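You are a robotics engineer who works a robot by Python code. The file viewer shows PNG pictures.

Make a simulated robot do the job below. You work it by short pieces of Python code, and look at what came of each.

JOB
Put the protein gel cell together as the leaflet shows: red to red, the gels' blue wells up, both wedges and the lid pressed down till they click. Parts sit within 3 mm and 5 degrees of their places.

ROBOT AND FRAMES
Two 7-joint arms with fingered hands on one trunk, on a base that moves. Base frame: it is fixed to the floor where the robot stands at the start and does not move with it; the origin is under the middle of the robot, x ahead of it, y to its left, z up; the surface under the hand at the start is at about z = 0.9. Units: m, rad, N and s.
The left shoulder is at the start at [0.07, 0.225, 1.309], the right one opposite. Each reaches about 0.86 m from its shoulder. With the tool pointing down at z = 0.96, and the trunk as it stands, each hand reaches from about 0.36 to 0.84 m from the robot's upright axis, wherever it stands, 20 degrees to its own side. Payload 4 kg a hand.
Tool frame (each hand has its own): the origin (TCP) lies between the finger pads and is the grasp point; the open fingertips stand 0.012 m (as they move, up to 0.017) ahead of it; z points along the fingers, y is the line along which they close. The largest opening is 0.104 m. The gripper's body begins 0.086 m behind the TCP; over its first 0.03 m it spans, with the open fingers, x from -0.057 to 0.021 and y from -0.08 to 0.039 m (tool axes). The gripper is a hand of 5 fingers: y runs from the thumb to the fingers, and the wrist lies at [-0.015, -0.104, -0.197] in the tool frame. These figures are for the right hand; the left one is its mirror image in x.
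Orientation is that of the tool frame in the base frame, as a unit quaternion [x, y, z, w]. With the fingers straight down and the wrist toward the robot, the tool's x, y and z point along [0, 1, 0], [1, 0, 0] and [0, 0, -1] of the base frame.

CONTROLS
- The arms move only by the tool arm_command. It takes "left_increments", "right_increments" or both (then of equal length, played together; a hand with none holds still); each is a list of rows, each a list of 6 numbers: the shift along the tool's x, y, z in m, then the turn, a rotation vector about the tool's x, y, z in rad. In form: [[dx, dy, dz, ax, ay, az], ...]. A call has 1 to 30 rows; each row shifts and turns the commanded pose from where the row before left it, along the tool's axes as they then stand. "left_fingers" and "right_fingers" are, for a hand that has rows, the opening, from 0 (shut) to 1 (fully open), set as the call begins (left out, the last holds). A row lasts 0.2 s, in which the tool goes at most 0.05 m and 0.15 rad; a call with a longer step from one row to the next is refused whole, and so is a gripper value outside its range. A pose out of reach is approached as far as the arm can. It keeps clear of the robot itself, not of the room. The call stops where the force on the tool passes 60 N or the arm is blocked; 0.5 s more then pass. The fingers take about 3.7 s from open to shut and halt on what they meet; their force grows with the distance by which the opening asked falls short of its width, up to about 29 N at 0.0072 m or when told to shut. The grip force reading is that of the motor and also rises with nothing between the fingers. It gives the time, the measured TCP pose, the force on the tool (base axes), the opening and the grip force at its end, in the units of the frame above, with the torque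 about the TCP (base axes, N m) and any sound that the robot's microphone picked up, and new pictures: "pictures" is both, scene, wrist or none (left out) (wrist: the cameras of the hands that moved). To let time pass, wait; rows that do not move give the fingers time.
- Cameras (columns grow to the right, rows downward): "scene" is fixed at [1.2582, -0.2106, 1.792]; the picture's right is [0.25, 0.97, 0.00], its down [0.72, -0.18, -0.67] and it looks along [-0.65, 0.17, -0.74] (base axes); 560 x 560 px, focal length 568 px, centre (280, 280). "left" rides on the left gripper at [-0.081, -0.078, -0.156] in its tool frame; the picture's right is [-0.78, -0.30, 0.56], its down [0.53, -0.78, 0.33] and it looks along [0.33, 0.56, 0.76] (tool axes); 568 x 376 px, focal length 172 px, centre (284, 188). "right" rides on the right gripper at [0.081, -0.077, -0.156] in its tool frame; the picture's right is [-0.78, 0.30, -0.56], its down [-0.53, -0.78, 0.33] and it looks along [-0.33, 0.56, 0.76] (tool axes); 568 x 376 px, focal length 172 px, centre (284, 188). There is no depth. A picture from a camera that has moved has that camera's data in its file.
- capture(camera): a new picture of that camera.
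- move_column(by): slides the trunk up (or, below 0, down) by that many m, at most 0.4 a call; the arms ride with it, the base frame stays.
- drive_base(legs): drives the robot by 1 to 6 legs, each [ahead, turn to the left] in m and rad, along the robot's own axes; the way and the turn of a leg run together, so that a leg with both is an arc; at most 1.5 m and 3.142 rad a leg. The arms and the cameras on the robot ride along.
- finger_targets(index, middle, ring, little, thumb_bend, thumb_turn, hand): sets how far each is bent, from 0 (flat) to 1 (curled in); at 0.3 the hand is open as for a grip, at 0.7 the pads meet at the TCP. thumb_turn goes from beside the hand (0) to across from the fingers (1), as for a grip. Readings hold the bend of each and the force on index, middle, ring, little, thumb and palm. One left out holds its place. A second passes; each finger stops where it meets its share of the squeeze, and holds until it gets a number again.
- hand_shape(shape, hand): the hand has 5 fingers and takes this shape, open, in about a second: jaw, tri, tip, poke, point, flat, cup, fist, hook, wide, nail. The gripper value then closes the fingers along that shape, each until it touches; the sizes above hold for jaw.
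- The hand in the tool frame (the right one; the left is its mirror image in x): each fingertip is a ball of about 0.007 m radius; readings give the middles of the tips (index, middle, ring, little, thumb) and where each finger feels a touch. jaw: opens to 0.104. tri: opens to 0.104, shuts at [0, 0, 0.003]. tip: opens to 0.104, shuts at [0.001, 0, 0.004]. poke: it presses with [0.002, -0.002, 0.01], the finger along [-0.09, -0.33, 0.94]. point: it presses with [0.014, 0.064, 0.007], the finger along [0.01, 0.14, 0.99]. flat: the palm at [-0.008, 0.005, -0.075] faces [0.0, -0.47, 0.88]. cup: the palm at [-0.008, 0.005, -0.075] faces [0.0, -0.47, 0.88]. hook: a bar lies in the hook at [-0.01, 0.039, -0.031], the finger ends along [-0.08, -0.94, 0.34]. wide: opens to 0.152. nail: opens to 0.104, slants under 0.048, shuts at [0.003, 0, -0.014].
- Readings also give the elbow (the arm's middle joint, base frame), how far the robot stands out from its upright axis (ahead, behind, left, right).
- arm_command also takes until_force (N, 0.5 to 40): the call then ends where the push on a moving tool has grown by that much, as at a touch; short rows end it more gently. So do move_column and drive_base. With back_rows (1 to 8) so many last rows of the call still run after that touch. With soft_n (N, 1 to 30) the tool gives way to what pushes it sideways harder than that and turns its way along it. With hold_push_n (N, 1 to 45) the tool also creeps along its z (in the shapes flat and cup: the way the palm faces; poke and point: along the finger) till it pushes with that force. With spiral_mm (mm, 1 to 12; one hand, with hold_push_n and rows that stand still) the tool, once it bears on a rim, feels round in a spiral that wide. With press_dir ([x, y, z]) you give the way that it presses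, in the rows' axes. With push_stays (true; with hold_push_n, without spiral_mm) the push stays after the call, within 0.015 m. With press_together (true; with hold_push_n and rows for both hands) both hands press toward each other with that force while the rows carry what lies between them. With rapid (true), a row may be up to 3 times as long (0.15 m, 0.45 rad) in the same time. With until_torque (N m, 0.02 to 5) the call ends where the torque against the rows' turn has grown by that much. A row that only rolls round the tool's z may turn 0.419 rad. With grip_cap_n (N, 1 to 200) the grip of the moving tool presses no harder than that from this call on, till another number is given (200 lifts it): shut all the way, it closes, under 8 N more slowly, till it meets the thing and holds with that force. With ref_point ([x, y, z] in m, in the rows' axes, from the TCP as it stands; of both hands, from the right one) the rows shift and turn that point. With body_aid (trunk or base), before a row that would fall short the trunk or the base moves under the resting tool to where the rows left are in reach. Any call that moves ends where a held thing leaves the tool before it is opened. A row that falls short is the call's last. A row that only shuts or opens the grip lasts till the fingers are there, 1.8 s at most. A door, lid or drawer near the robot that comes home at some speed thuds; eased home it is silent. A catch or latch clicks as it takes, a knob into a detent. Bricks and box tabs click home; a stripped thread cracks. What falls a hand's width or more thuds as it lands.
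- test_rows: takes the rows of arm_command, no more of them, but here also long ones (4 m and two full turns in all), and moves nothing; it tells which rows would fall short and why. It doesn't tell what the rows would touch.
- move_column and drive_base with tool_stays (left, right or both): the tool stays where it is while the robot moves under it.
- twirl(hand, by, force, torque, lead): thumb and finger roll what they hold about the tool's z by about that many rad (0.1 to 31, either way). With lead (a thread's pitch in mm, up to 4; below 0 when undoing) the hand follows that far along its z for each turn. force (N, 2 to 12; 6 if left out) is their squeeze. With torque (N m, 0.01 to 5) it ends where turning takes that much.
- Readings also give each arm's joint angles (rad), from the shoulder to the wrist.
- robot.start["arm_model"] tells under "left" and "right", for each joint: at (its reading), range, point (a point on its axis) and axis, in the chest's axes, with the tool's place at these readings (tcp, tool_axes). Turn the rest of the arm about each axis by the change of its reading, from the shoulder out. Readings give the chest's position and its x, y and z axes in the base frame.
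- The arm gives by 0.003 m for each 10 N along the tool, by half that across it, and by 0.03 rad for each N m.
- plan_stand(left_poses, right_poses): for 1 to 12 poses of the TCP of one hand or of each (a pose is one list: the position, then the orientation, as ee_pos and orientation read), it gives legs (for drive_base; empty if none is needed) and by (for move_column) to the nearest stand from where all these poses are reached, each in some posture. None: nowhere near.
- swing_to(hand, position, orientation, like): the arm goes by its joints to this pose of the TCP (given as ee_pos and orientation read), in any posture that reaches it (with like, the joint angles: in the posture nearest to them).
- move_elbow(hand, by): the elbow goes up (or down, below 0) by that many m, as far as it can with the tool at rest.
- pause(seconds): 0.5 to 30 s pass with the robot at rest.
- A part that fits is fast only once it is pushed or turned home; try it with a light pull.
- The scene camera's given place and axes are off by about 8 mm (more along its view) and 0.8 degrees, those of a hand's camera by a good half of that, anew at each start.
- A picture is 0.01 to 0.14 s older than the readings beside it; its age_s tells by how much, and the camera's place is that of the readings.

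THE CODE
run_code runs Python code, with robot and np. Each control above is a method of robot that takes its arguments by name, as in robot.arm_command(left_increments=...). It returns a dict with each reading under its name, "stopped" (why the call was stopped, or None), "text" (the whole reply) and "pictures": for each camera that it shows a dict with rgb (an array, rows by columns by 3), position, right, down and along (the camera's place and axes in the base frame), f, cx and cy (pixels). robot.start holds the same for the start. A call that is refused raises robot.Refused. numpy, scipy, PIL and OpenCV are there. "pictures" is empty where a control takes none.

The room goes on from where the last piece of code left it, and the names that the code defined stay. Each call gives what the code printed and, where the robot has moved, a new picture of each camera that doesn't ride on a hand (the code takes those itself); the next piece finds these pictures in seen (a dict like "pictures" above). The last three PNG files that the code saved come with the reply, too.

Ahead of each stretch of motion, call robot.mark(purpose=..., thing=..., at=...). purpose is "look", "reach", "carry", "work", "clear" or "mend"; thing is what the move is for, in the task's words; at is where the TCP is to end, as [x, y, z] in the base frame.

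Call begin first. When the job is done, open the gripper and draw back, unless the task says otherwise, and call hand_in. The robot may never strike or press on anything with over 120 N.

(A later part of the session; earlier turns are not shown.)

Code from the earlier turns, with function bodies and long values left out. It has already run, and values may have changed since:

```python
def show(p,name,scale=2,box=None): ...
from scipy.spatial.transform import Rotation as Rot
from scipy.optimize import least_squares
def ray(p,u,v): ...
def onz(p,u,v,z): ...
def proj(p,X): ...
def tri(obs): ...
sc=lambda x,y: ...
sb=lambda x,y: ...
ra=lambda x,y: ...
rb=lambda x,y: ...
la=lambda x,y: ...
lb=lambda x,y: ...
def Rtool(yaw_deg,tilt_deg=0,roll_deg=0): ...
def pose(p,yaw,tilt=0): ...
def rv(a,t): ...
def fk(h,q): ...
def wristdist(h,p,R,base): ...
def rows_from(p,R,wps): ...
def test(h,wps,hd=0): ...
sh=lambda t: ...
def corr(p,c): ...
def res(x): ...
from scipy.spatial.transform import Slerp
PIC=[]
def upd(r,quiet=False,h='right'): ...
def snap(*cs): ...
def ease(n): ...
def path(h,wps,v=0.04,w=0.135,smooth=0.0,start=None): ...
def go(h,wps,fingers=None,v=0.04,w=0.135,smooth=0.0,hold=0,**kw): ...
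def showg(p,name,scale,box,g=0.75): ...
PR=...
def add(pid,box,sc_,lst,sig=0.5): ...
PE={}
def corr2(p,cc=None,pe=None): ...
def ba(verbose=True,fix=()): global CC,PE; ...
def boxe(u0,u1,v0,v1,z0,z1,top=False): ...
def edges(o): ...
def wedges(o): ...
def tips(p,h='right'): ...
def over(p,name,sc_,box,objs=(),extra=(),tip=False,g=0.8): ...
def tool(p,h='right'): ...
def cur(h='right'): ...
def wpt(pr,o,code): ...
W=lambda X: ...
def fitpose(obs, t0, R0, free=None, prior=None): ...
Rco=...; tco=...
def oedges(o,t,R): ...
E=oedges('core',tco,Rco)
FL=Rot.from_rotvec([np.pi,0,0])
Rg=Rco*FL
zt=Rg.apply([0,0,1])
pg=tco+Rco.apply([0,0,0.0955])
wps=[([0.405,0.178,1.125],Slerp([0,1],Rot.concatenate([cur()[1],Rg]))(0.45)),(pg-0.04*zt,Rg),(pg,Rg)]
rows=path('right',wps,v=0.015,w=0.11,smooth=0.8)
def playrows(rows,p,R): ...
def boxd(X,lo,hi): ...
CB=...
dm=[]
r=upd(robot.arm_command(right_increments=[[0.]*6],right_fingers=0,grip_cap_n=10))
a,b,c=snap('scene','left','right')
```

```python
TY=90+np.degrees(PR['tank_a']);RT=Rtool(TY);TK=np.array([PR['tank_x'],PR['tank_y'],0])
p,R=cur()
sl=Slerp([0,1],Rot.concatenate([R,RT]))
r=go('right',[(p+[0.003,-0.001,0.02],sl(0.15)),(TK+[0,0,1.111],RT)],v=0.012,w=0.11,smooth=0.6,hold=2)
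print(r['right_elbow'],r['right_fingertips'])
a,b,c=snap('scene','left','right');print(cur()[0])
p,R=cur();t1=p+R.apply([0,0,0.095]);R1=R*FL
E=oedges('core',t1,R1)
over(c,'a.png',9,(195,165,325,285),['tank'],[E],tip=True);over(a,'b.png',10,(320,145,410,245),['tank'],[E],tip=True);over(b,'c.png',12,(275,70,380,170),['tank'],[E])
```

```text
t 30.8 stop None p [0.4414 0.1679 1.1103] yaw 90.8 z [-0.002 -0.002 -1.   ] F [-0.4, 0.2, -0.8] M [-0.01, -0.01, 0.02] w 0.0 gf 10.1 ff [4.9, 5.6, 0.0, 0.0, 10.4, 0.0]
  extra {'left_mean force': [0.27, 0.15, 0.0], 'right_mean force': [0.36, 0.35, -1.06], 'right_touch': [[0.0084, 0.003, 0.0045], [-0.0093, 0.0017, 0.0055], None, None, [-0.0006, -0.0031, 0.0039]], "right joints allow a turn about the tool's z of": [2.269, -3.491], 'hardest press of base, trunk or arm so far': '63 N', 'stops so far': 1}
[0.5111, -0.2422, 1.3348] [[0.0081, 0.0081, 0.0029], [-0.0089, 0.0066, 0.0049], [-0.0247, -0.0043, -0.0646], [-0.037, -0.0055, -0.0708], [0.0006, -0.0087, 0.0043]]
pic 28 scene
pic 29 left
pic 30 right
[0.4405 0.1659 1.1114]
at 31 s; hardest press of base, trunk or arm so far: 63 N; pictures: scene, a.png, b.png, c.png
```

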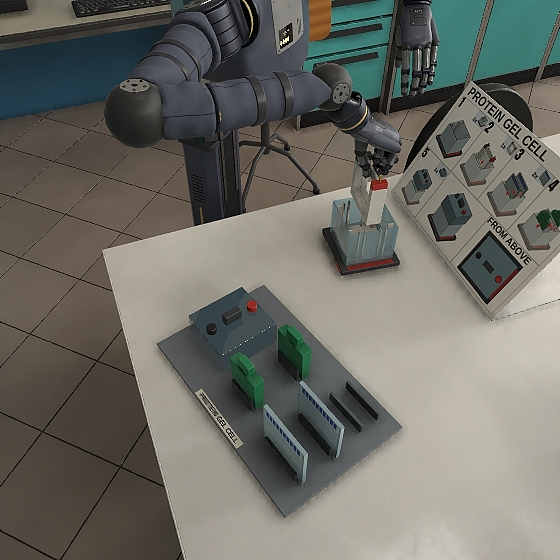

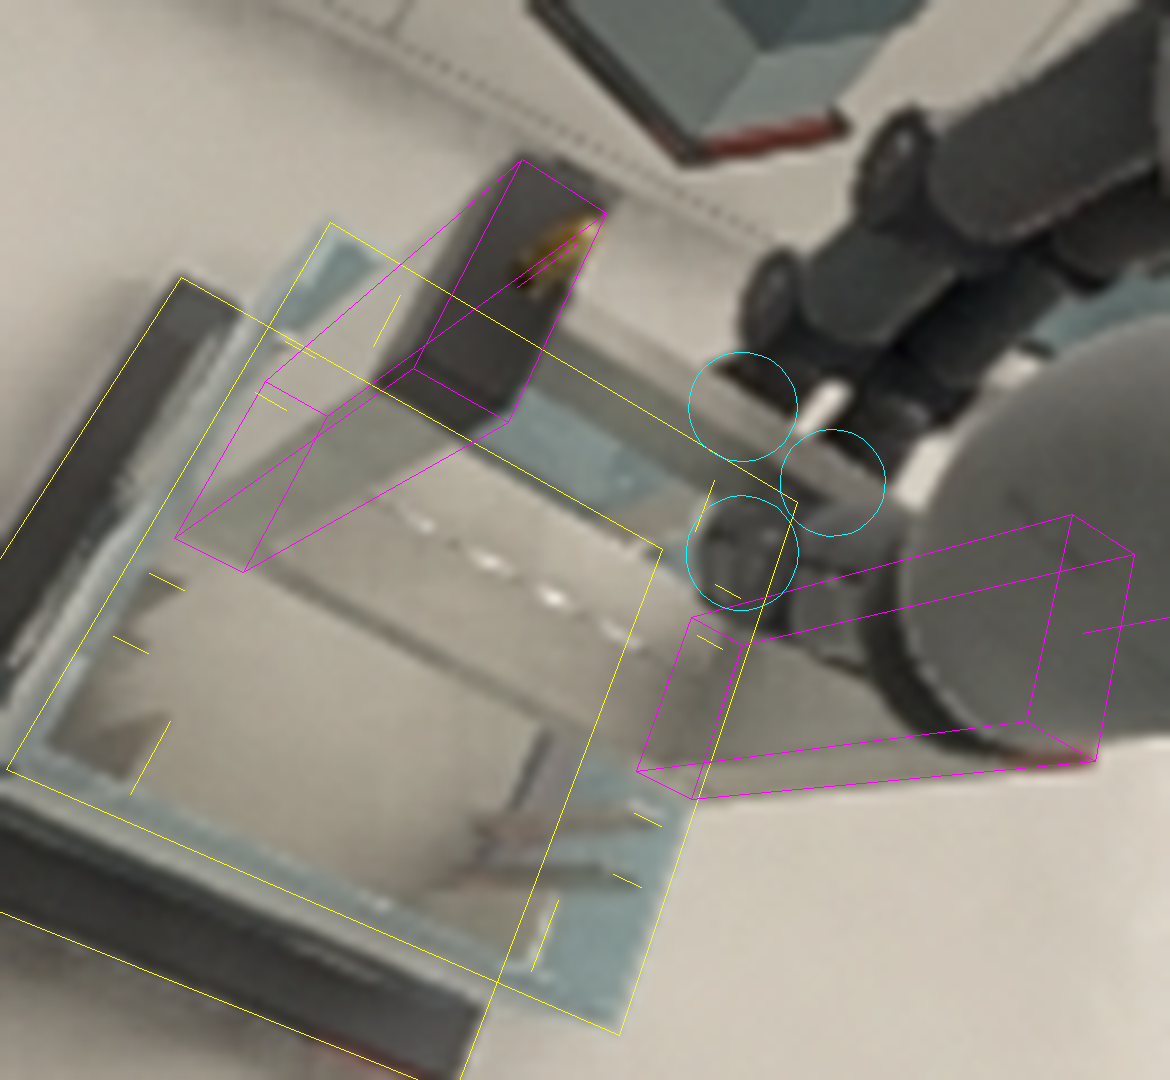

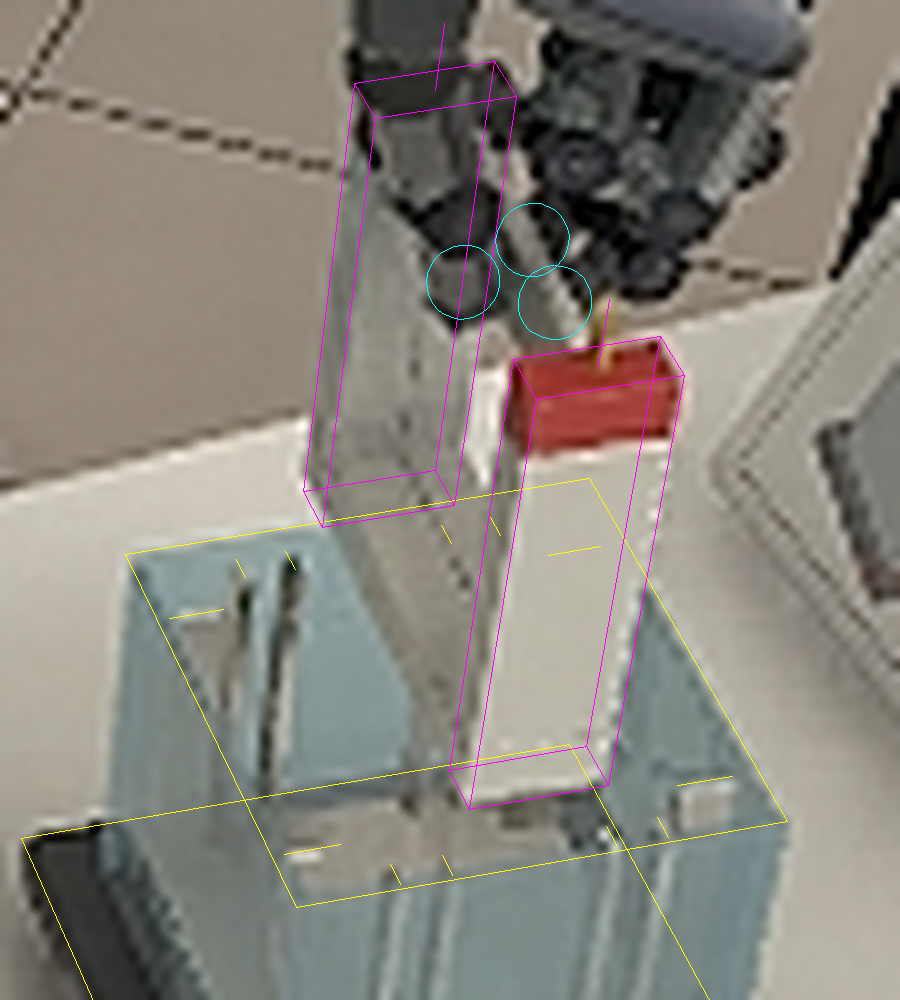

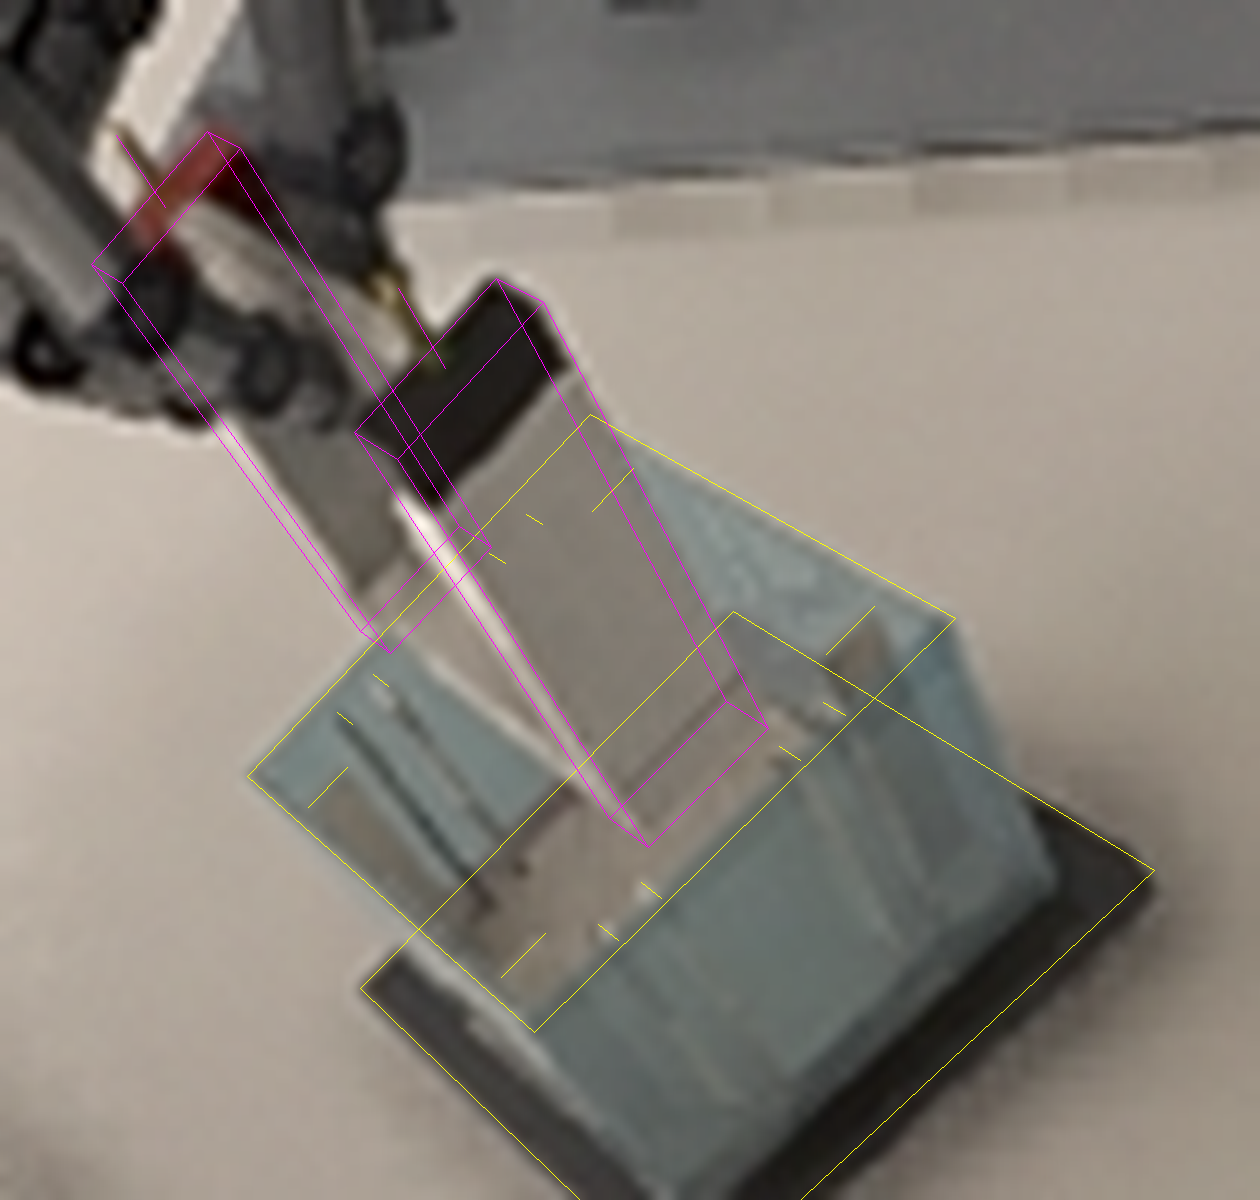

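```python
def lower(target_xy,R2,dzs,**kw):
    p,R=cur();z=p[2];w=[]
    for d in dzs:
        z-=d;w.append((np.array([target_xy[0],target_xy[1],z]),R2))
    return upd(robot.arm_command(right_increments=rows_from(p,R,w),**kw))
robot.mark(purpose='carry',thing='electrode core',at=[0.442,0.1658,1.014])
r=lower([0.4421,0.1658],Rtool(TY+0.9),[0.006]+[0.002]*6+[0.005]*14+[0.002]*8,until_force=3)
print(r['right_elbow'],r['right_fingertips'])
a,b,c=snap('scene','left','right');print(cur()[0])
p,R=cur();t1=p+R.apply([0,0,0.095]);R1=RT*FL
E=oedges('core',t1,R1)
over(c,'a.png',7,(185,140,345,305),['tank'],[E]);over(a,'b.png',10,(315,175,410,285),['tank'],[E]);over(b,'c.png',12,(280,85,380,185),['tank'],[E])
```

```text
t 36.4 stop stopped in row 25 (right hand): the force on the tool changed by as much as was asked; the commanded pose now lies on the row's line, as far along as the tool got p [0.4437 0.1664 1.0182] yaw 91.6 z [ 0.006   0.0021 -1.    ] F [-0.4, 1.0, -0.5] M [0.02, -0.02, 0.02] w 0.0 gf 9.9 ff [4.4, 6.6, 0.0, 0.0, 11.1, 0.0]
  extra {'right_touch': [[0.0088, 0.0029, 0.004], [-0.0092, 0.0018, 0.0054], None, None, [-0.001, -0.0027, 0.0029]], "right joints allow a turn about the tool's z of": [2.269, -3.491], 'hardest press of base, trunk or arm so far': '63 N', 'stops so far': 1, 'stopped in row 25 (right hand)': "the force on the tool changed by as much as was asked; the commanded pose now lies on the row's line, as far along as the tool got"}
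[0.5167, -0.2245, 1.3118] [[0.0081, 0.0081, 0.0029], [-0.01, 0.0067, 0.0047], [-0.0258, -0.0046, -0.0645], [-0.0375, -0.0058, -0.07], [-0.0009, -0.0079, 0.0023]]
pic 31 scene
pic 32 left
pic 33 right
[0.444  0.1657 1.0192]
at 36 s; hardest press of base, trunk or arm so far: 63 N; pictures: scene, a.png, b.png, c.png
```

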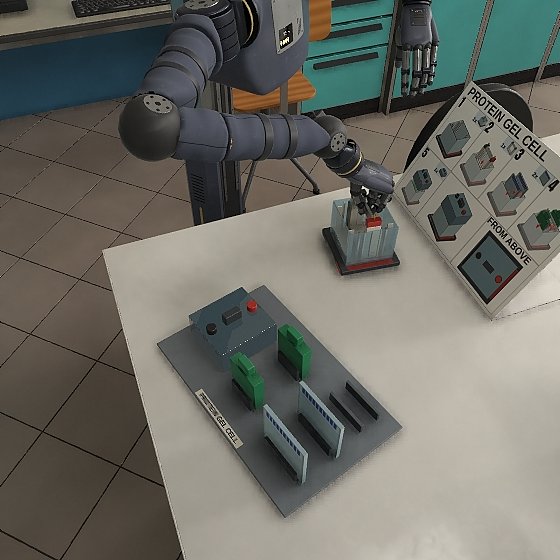

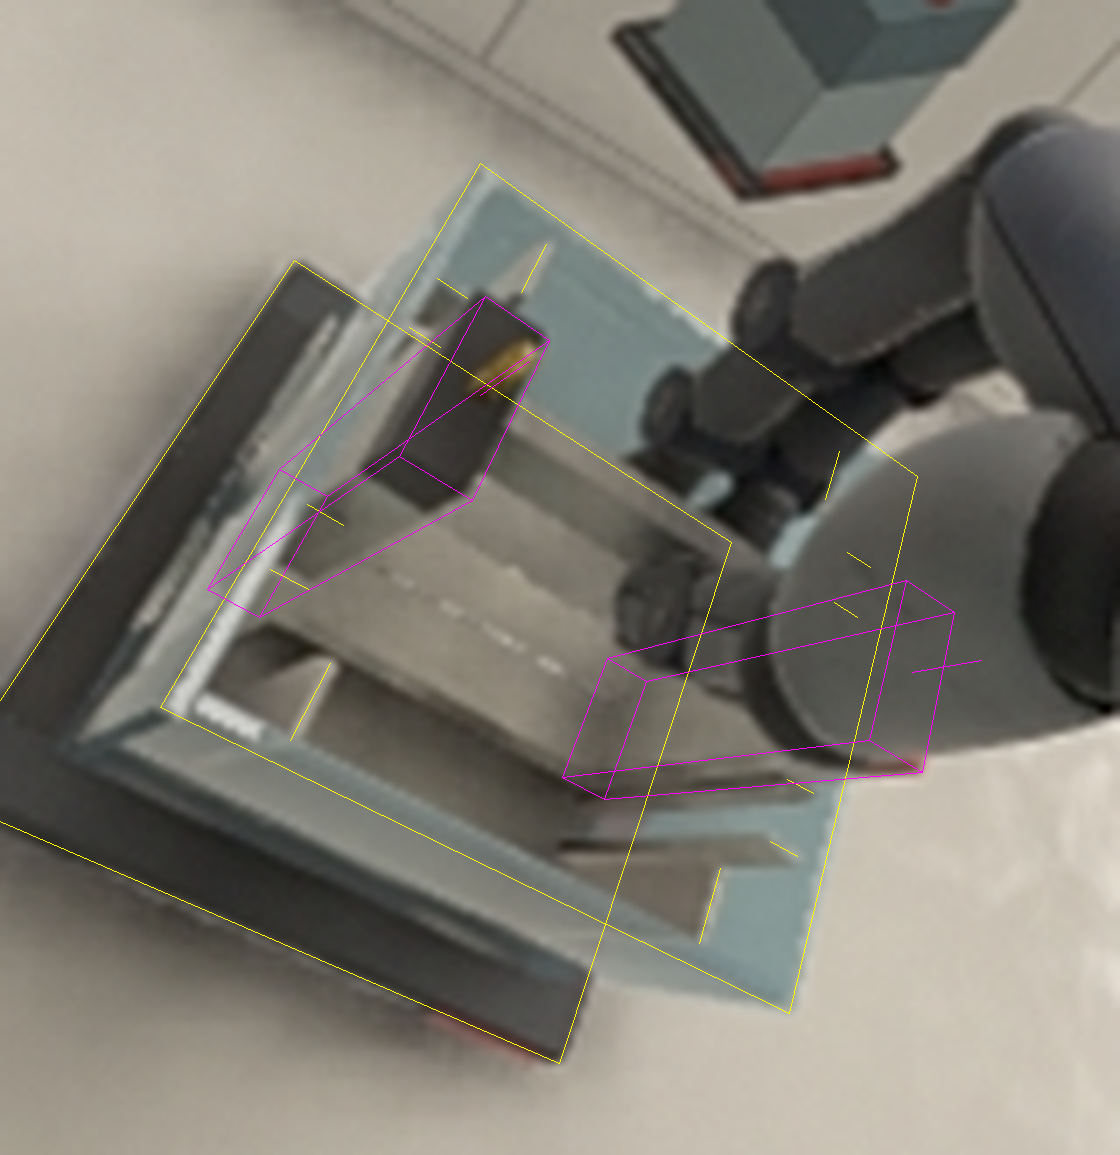

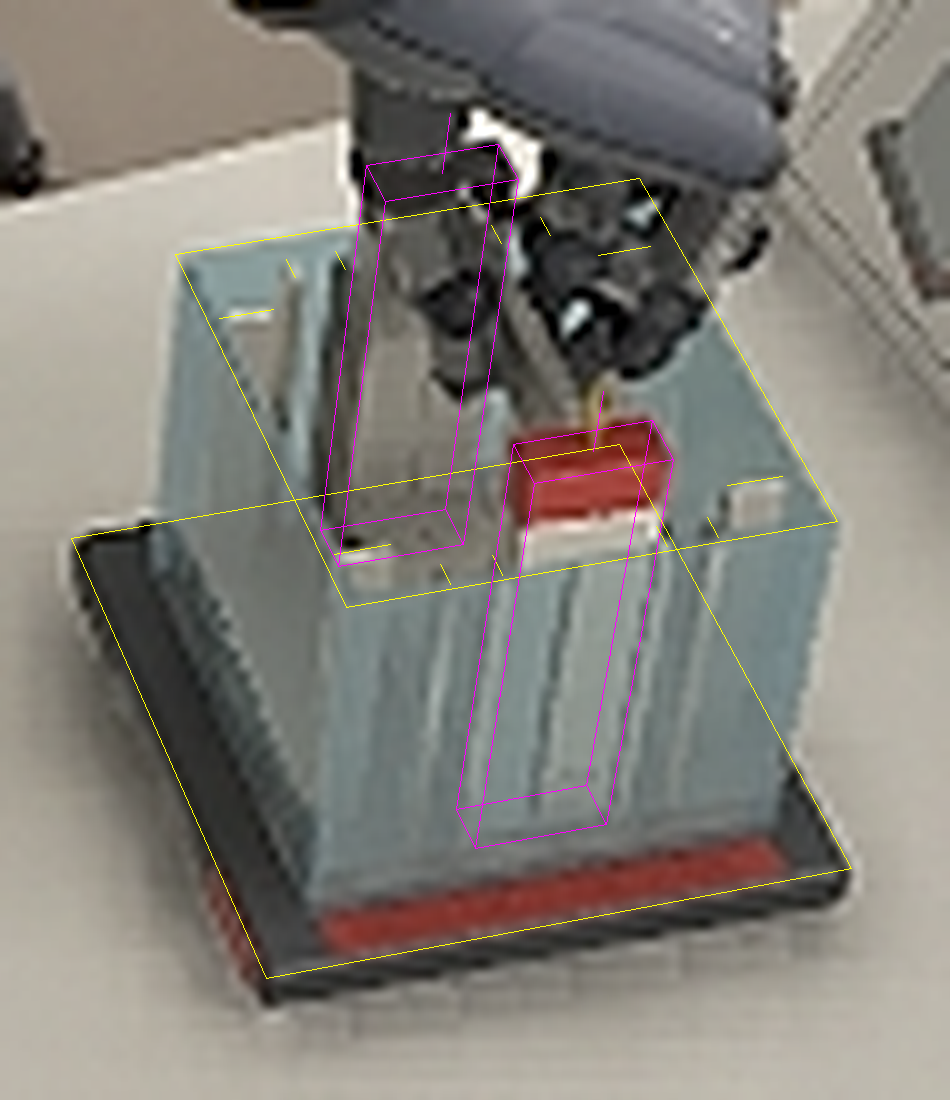

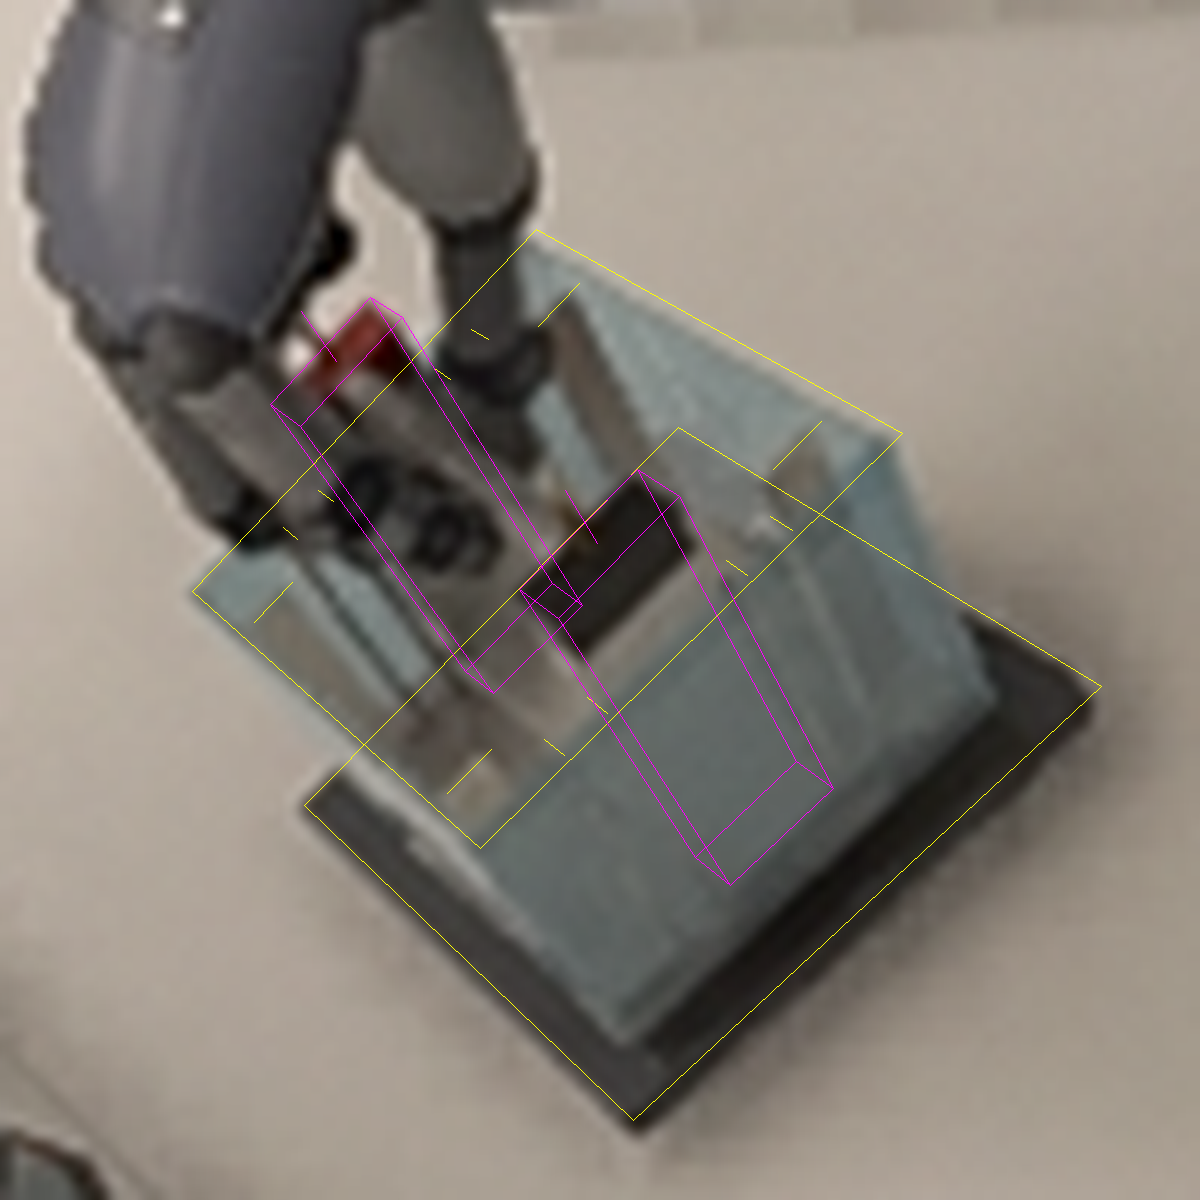

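```python
robot.mark(purpose='clear',thing='electrode core',at=[0.444,0.166,1.07])
p,R=cur()
rows=[[0.]*6]*3+path('right',[(p+[0,0,0.052],R)],v=0.025)
r=upd(robot.arm_command(right_increments=rows,right_fingers=0.25))
a,b,c=snap('scene','left','right');print(cur()[0])
E=oedges('core',TK+[0,0,0.922],RT*FL)
over(c,'a.png',8,(185,150,325,300));over(c,'b.png',8,(185,150,325,300),['tank'],[E]);over(a,'c.png',10,(315,175,410,285),['tank'],[E])
```

```text
t 39.1 stop None p [0.4416 0.1661 1.0707] yaw 91.6 z [ 0.0059  0.0041 -1.    ] F [0.5, -0.7, 0.2] M [0.0, -0.01, 0.0] w 0.0273 gf 0.0 ff [0.0, 0.0, 0.0, 0.0, 0.0, 0.0]
  extra {"right joints allow a turn about the tool's z of": [2.269, -3.491], 'hardest press of base, trunk or arm so far': '63 N', 'stops so far': 1}
pic 34 scene
pic 35 left
pic 36 right
[0.4422 0.1654 1.0721]
at 39 s; hardest press of base, trunk or arm so far: 63 N; pictures: scene, a.png, b.png, c.png
```

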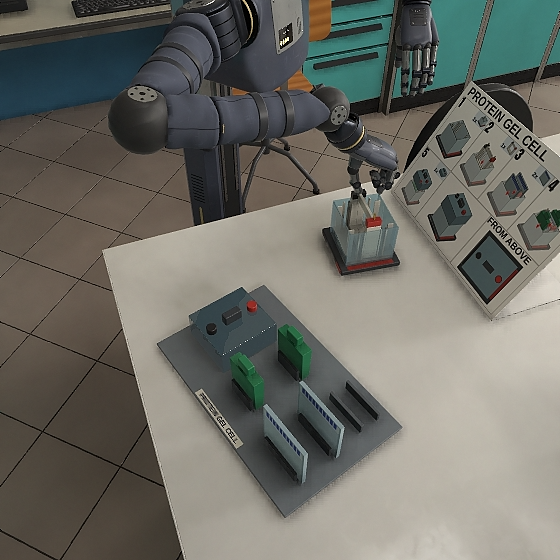

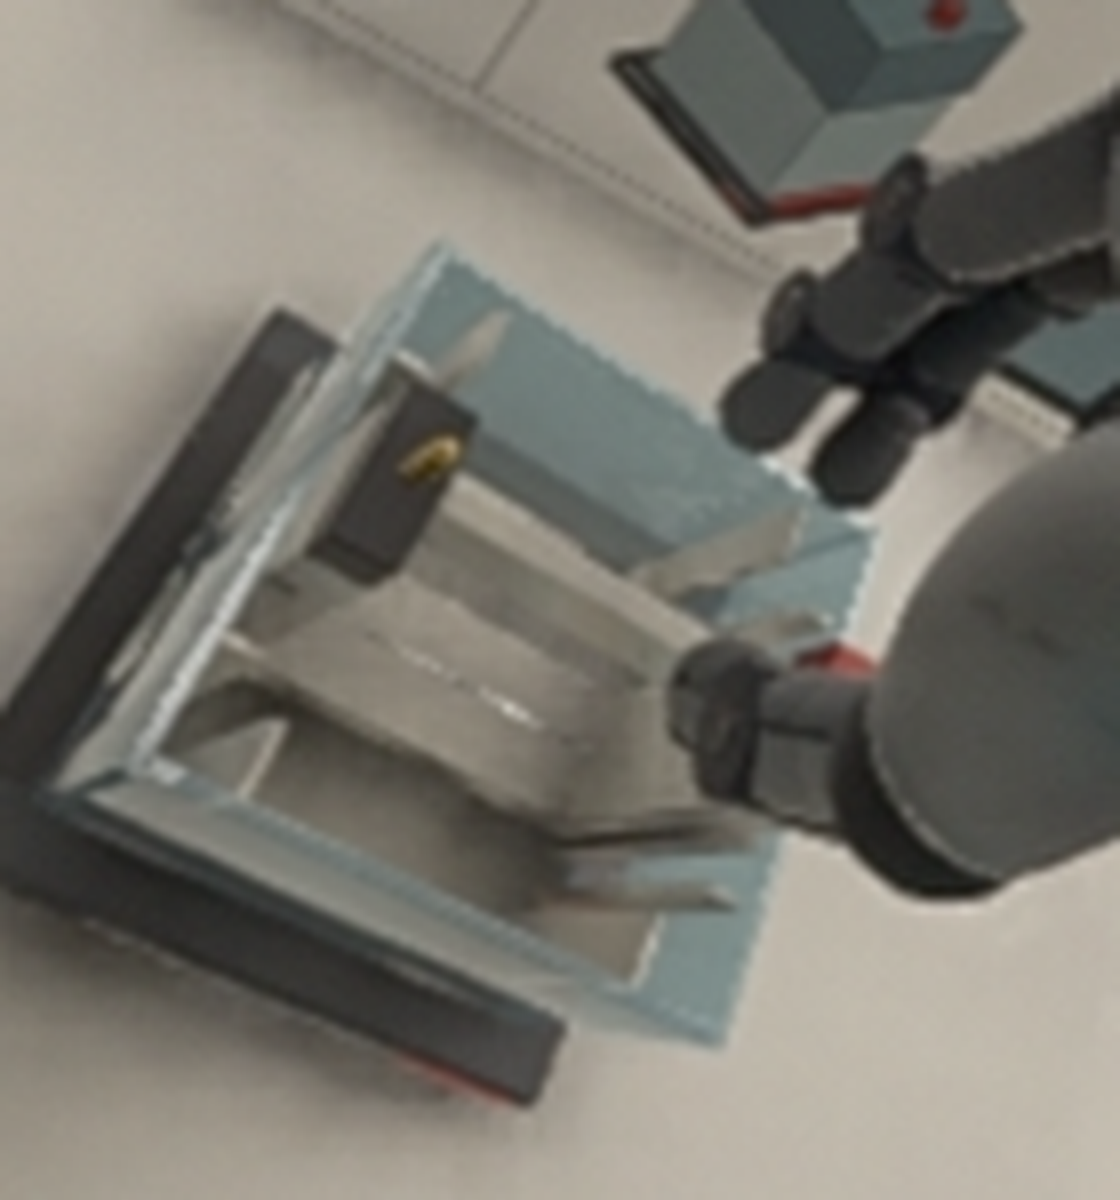

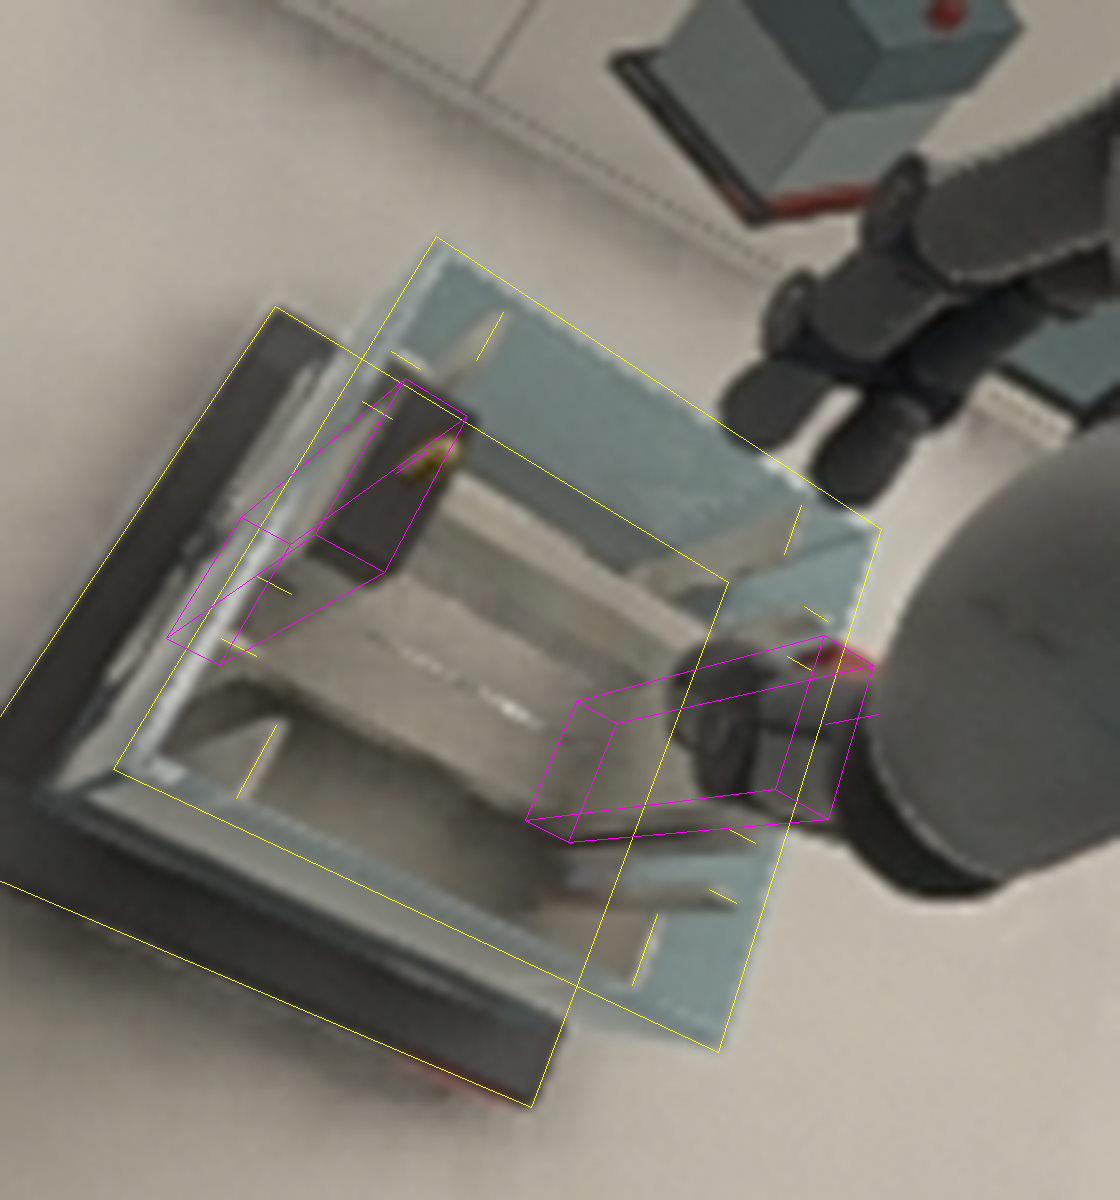

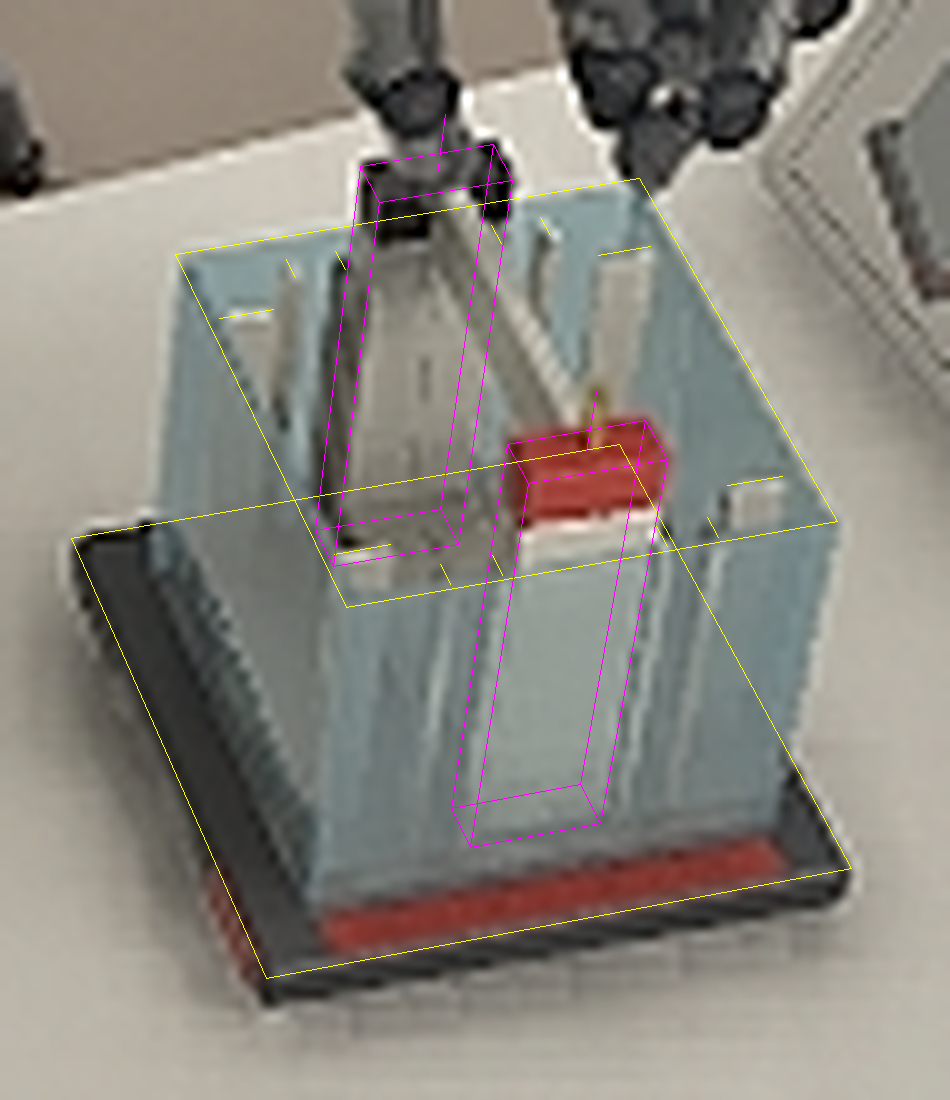

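```python
PR['fz']=0.921
add(9,(180,230),10,[('tank','su-.001,-sv,fz',705,585)]);add(6,(260,255),10,[('tank','su-.001,sv,fz',378,600),('tank','ru,r1,fz',352,487),('tank','ru,r2,fz',348,545)])
add(8,(290,98),12,[('tank','ru,-r1,fz',450,440),('tank','ru,-r2,fz',490,402),('tank','ru,r1,fz',348,538),('tank','ru,r2,fz',312,577)]);add(0,(315,187),12,[('tank','-ru,r1,fz',555,472)])
add(36,(185,150),8,[('tank','-ta,tb,tz',440,238),('tank','ta,tb,tz',880,530),('tank','ta,-tb,tz',721,1052),('tank','-ta,-tb,tz',120,768),('tank','-ba,bb,bz',279,307),('tank','ba,-bb,bz',533,1106),('tank','-su,-sv,sz',284,720),('tank','ru,-r2,rz',712,893),('tank','-ru,-r2,rz',260,655)],0.4)
ba(False);print({k:round(PR[k],4) for k in ['tank_x','tank_y','tank_a','tz','fz','bz','r1','r2','ta','tb','g1_x','g1_y','gz','yz']})
fitpose([(36,(185,150),8,[('cp,0,cpz',447,450),('ci,-cb,cz',478,415),('ci,cb,cz',393,575),('ca,cb,cz',324,537)]),(34,(315,175),10,[('-ci,cb,cz',507,443),('-ci,-cb,cz',650,417),('-ca,-cb,cz',672,458),('-cp,0,cpz',599,388)])],TK+[0,0,0.922],RT*FL,prior=(0.005,0.02));
```

```text
rms 0.29780774382699965
  big (6, 'tank', 'su,sv,sz', array([ 0.4857, -1.3075]))
  big (8, 'tank', '-ta,tb,tz', array([-0.4351, -1.0742]))
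  big (8, 'tank', '-ba,-bb,bz', array([0.408 , 1.0227]))
scene [-0.0016  0.01    0.0041 -0.0028 -0.0065 -0.0127  0.0003]
left [-0.0003 -0.0051  0.0039  0.0078 -0.004  -0.0077 -0.0005]
right [ 0.0008  0.0004 -0.0068  0.0041  0.0002  0.0059 -0.0006]
{'tank_x': np.float64(0.4424), 'tank_y': np.float64(0.1659), 'tank_a': np.float64(0.0126), 'tz': np.float64(1.0047), 'fz': np.float64(0.9247), 'bz': np.float64(0.9142), 'r1': np.float64(0.0174), 'r2': np.float64(0.0286), 'ta': np.float64(0.0555), 'tb': np.float64(0.052), 'g1_x': np.float64(0.8488), 'g1_y': np.float64(-0.0465), 'gz': np.float64(1.0094), 'yz': np.float64(0.9092)}
res [-0.4 -0.  -0.1  0.3  0.3 -0.1  0.2 -0.1  0.3 -0.1 -0.2  0.  -0.2 -0.1  0.   0.2]
t [0.442  0.1662 0.9236] ypr [-178.8835   -0.494    -0.2515] {} sd [0.0018 0.0016 0.0006 0.0147 0.015  0.0076]
at 39 s; hardest press of base, trunk or arm so far: 63 N; pictures: none, as the robot has not moved
```

```python
TY=90+np.degrees(PR['tank_a']);RT=Rtool(TY);TK=np.array([PR['tank_x'],PR['tank_y'],0])
GY=-66.55;G1=np.array([PR['g1_x'],PR['g1_y'],1.0055]);G2=np.array([PR['g2_x'],PR['g2_y'],1.0055])
robot.mark(purpose='reach',thing='first gel',at=[float(v) for v in G1])
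r=go('right',[(G1+[0,0,0.065],Rtool(GY)),(G1+[0,0,0.001],Rtool(GY))],v=0.025,smooth=0.7)
print(r['right_elbow'],r['right_fingertips'])
a,c=snap('scene','right');p,R=cur();print(p,G1,'err tool',R.inv().apply(G1-p),(R.inv()*Rtool(GY)).as_rotvec())
over(c,'a.png',7,(200,110,370,270),['g1','g2'],tip=True)
```

```text
t 44.5 stop None p [ 0.8495 -0.0434  1.0058] yaw -66.46 z [-0.0004  0.002  -1.    ] F [0.3, 0.5, -0.1] M [0.01, -0.02, 0.02] w 0.0273 gf 0.0 ff [0.0, 0.0, 0.1, 0.0, 0.0, 0.0]
  extra {"right joints allow a turn about the tool's z of": [0.175, -1.571], 'hardest press of base, trunk or arm so far': '63 N', 'stops so far': 1}
[0.5458, -0.1122, 1.2899] [[0.0087, 0.0198, 0.0042], [-0.008, 0.0196, 0.0043], [-0.025, -0.0065, -0.0556], [-0.0361, -0.0076, -0.0622], [-0.0004, -0.0207, 0.0029]]
pic 37 scene
pic 38 right
[ 0.8507 -0.0449  1.005 ] [ 0.8488 -0.0465  1.0055] err tool [-0.0024  0.0007 -0.0005] [-0.0017  0.0001  0.0016]
at 45 s; hardest press of base, trunk or arm so far: 63 N; pictures: scene, a.png
```

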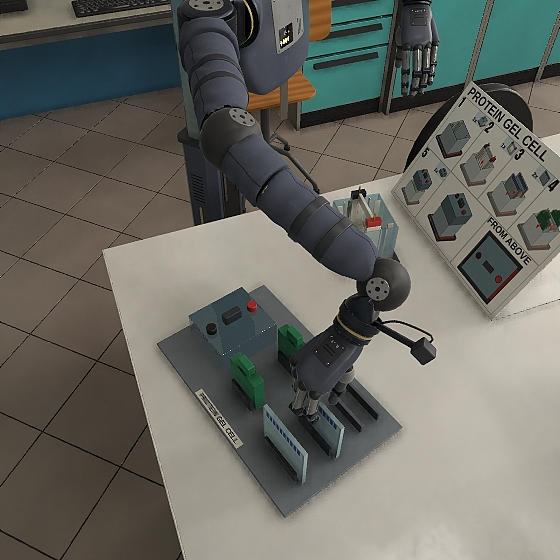

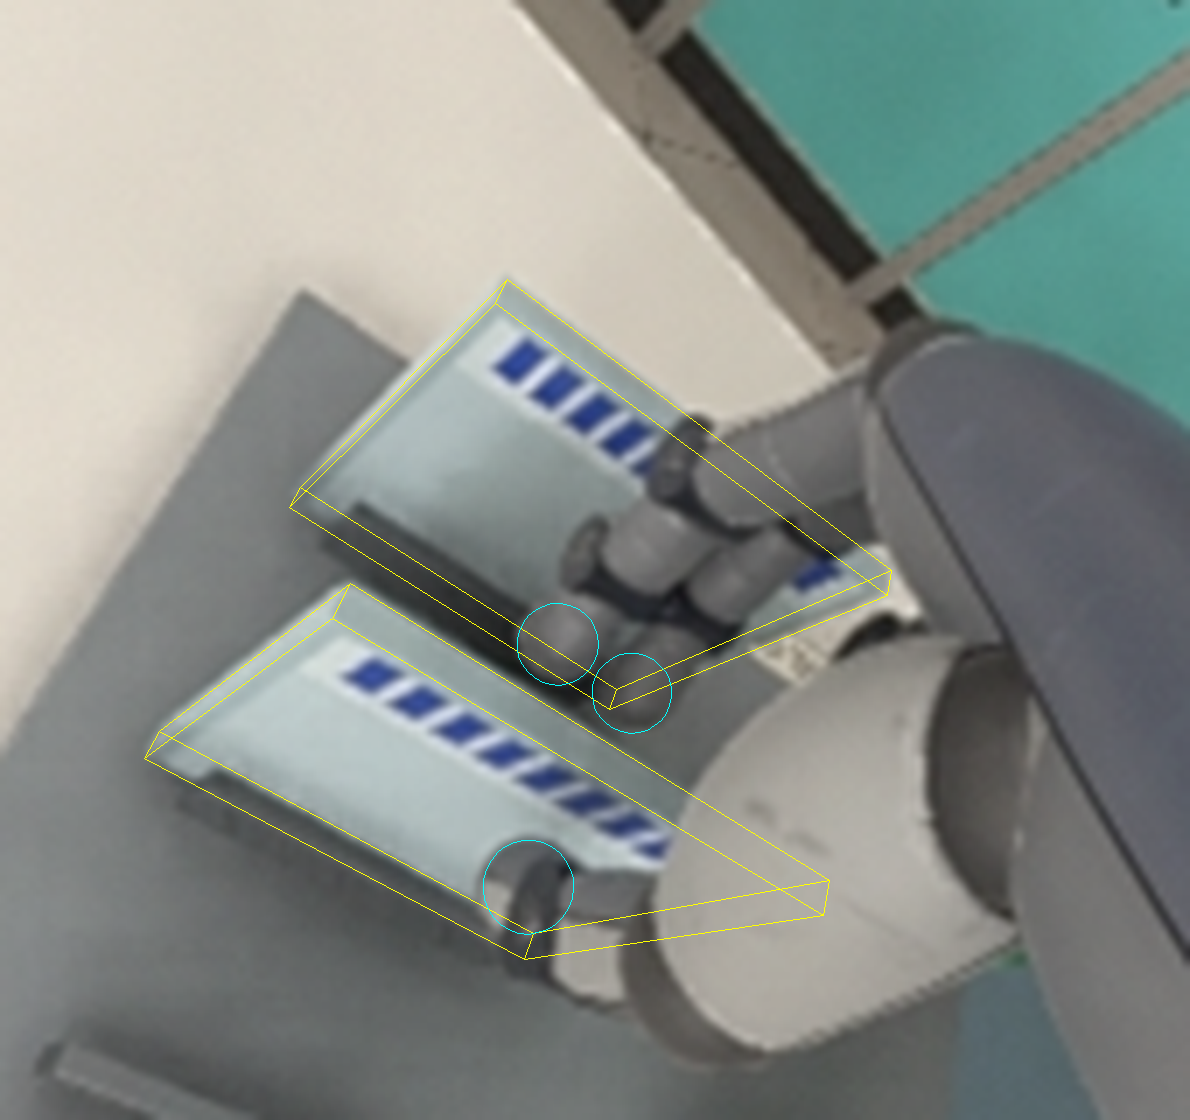

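```python
r=upd(robot.arm_command(right_increments=[[-0.001,0.0007,0,0,0,0],[0.]*6],right_fingers=0,grip_cap_n=10));print(r['right_fingertips'],r['right_bend'])
a,c=snap('scene','right');p,R=cur();print(p,'err tool',R.inv().apply(G1-p))
over(c,'a.png',7,(200,110,370,270),['g1','g2'],tip=True)
```

```text
t 45.4 stop None p [ 0.8495 -0.0446  1.0044] yaw -66.46 z [-0.0004  0.002  -1.    ] F [-0.1, -0.4, 1.2] M [0.03, -0.02, 0.0] w 0.0091 gf 0.0 ff [0.0, 0.0, 0.0, 0.0, 0.1, 0.1]
  extra {"right joints allow a turn about the tool's z of": [0.175, -1.571], 'hardest press of base, trunk or arm so far': '63 N', 'stops so far': 1}
[[0.0092, 0.0083, 0.0053], [-0.0083, 0.0098, 0.0039], [-0.025, -0.0065, -0.0556], [-0.0361, -0.0076, -0.0622], [-0.0001, -0.0153, 0.0032]] [0.68, 0.67, 0.95, 0.96, 0.64, 1.0]
pic 39 scene
pic 40 right
[ 0.8513 -0.0466  1.0061] err tool [-0.0022 -0.0011  0.0006]
at 45 s; hardest press of base, trunk or arm so far: 63 N; pictures: scene, a.png
```

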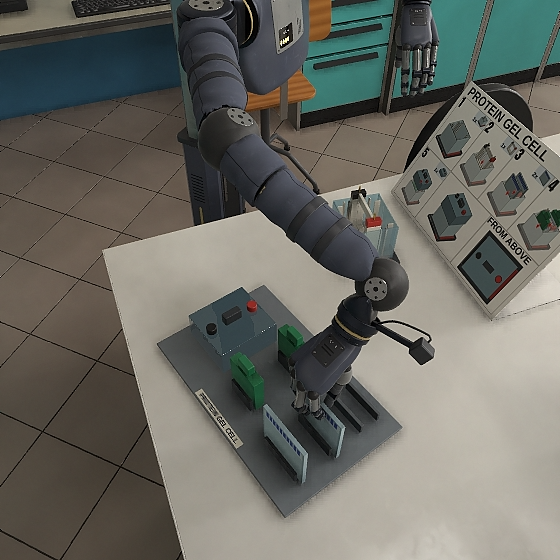

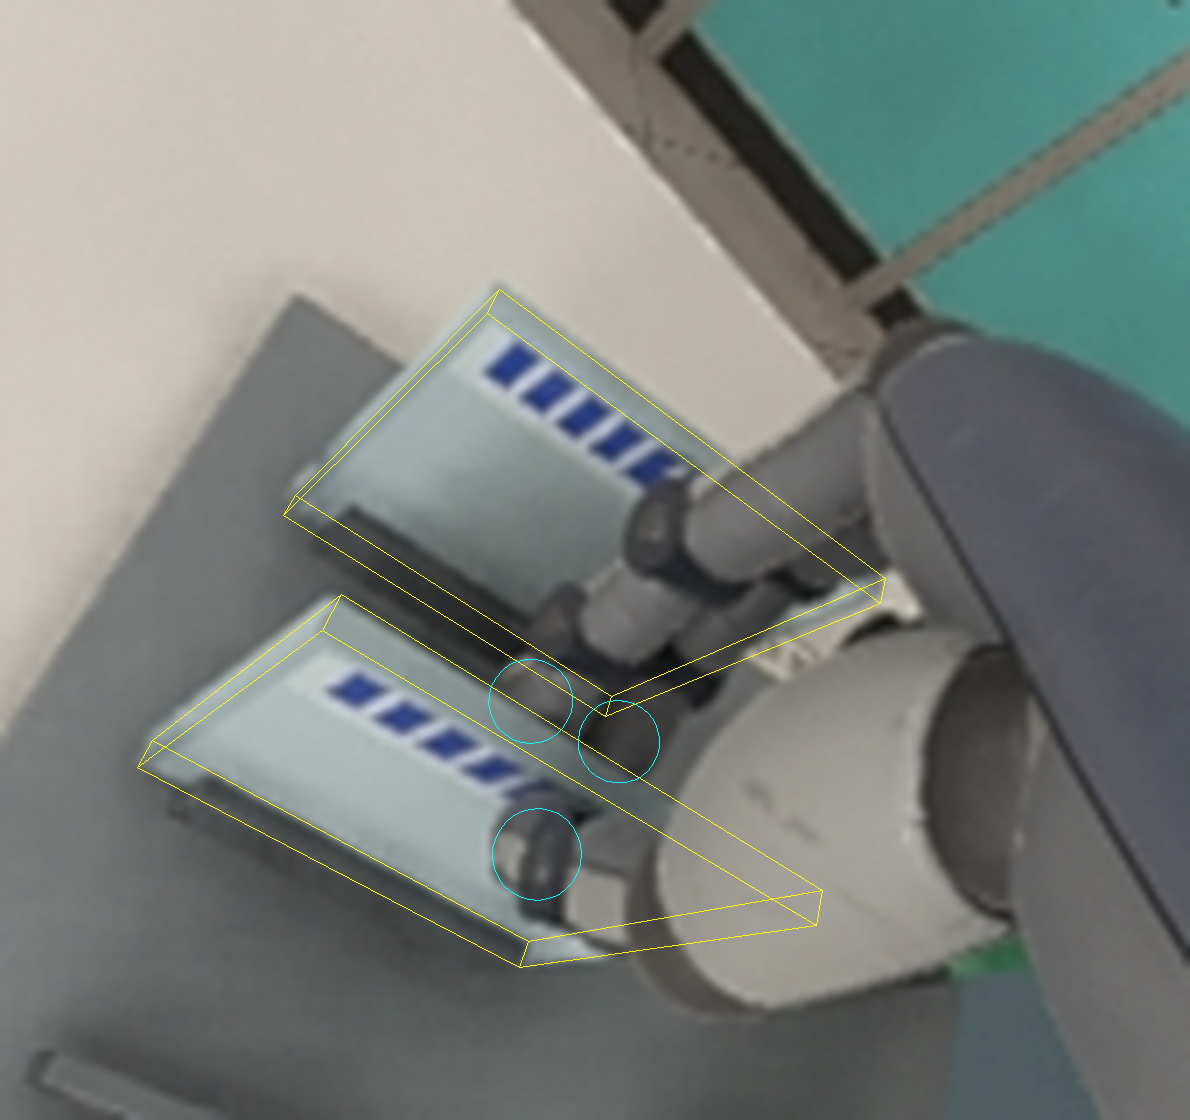

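```python
r=upd(robot.pause(seconds=0.5));print(r['right_fingertips'],r['right_bend'])
a,c=snap('scene','right');p,R=cur();print(p,'err tool',R.inv().apply(G1-p))
over(c,'a.png',7,(200,110,370,270),['g1','g2'],tip=True)
```

```text
t 46.0 stop None p [ 0.8497 -0.0446  1.0042] yaw -66.46 z [-0.0004  0.002  -1.    ] F [-0.5, -0.4, -0.2] M [-0.02, -0.03, 0.01] w 0.0016 gf 9.8 ff [5.3, 2.5, 0.0, 0.1, 7.6, 0.0]
  extra {'left_mean force': [0.39, 0.21, -0.5], 'right_mean force': [0.19, 0.06, 0.51], 'right_touch': [[0.009, 0.0005, 0.005], [-0.0093, 0.0008, 0.0042], None, None, [0.0003, -0.0054, 0.0022]], 'hardest press of base, trunk or arm so far': '63 N', 'stops so far': 1}
[[0.0095, 0.0062, 0.0054], [-0.0091, 0.0066, 0.0031], [-0.0241, -0.0072, -0.0569], [-0.0362, -0.0084, -0.0629], [-0.0008, -0.0118, 0.0029]] [0.69, 0.7, 0.96, 0.97, 0.67, 1.0]
pic 41 scene
pic 42 right
[ 0.8515 -0.0467  1.0059] err tool [-0.0024 -0.0013  0.0004]
at 46 s; hardest press of base, trunk or arm so far: 63 N; pictures: scene, a.png
```

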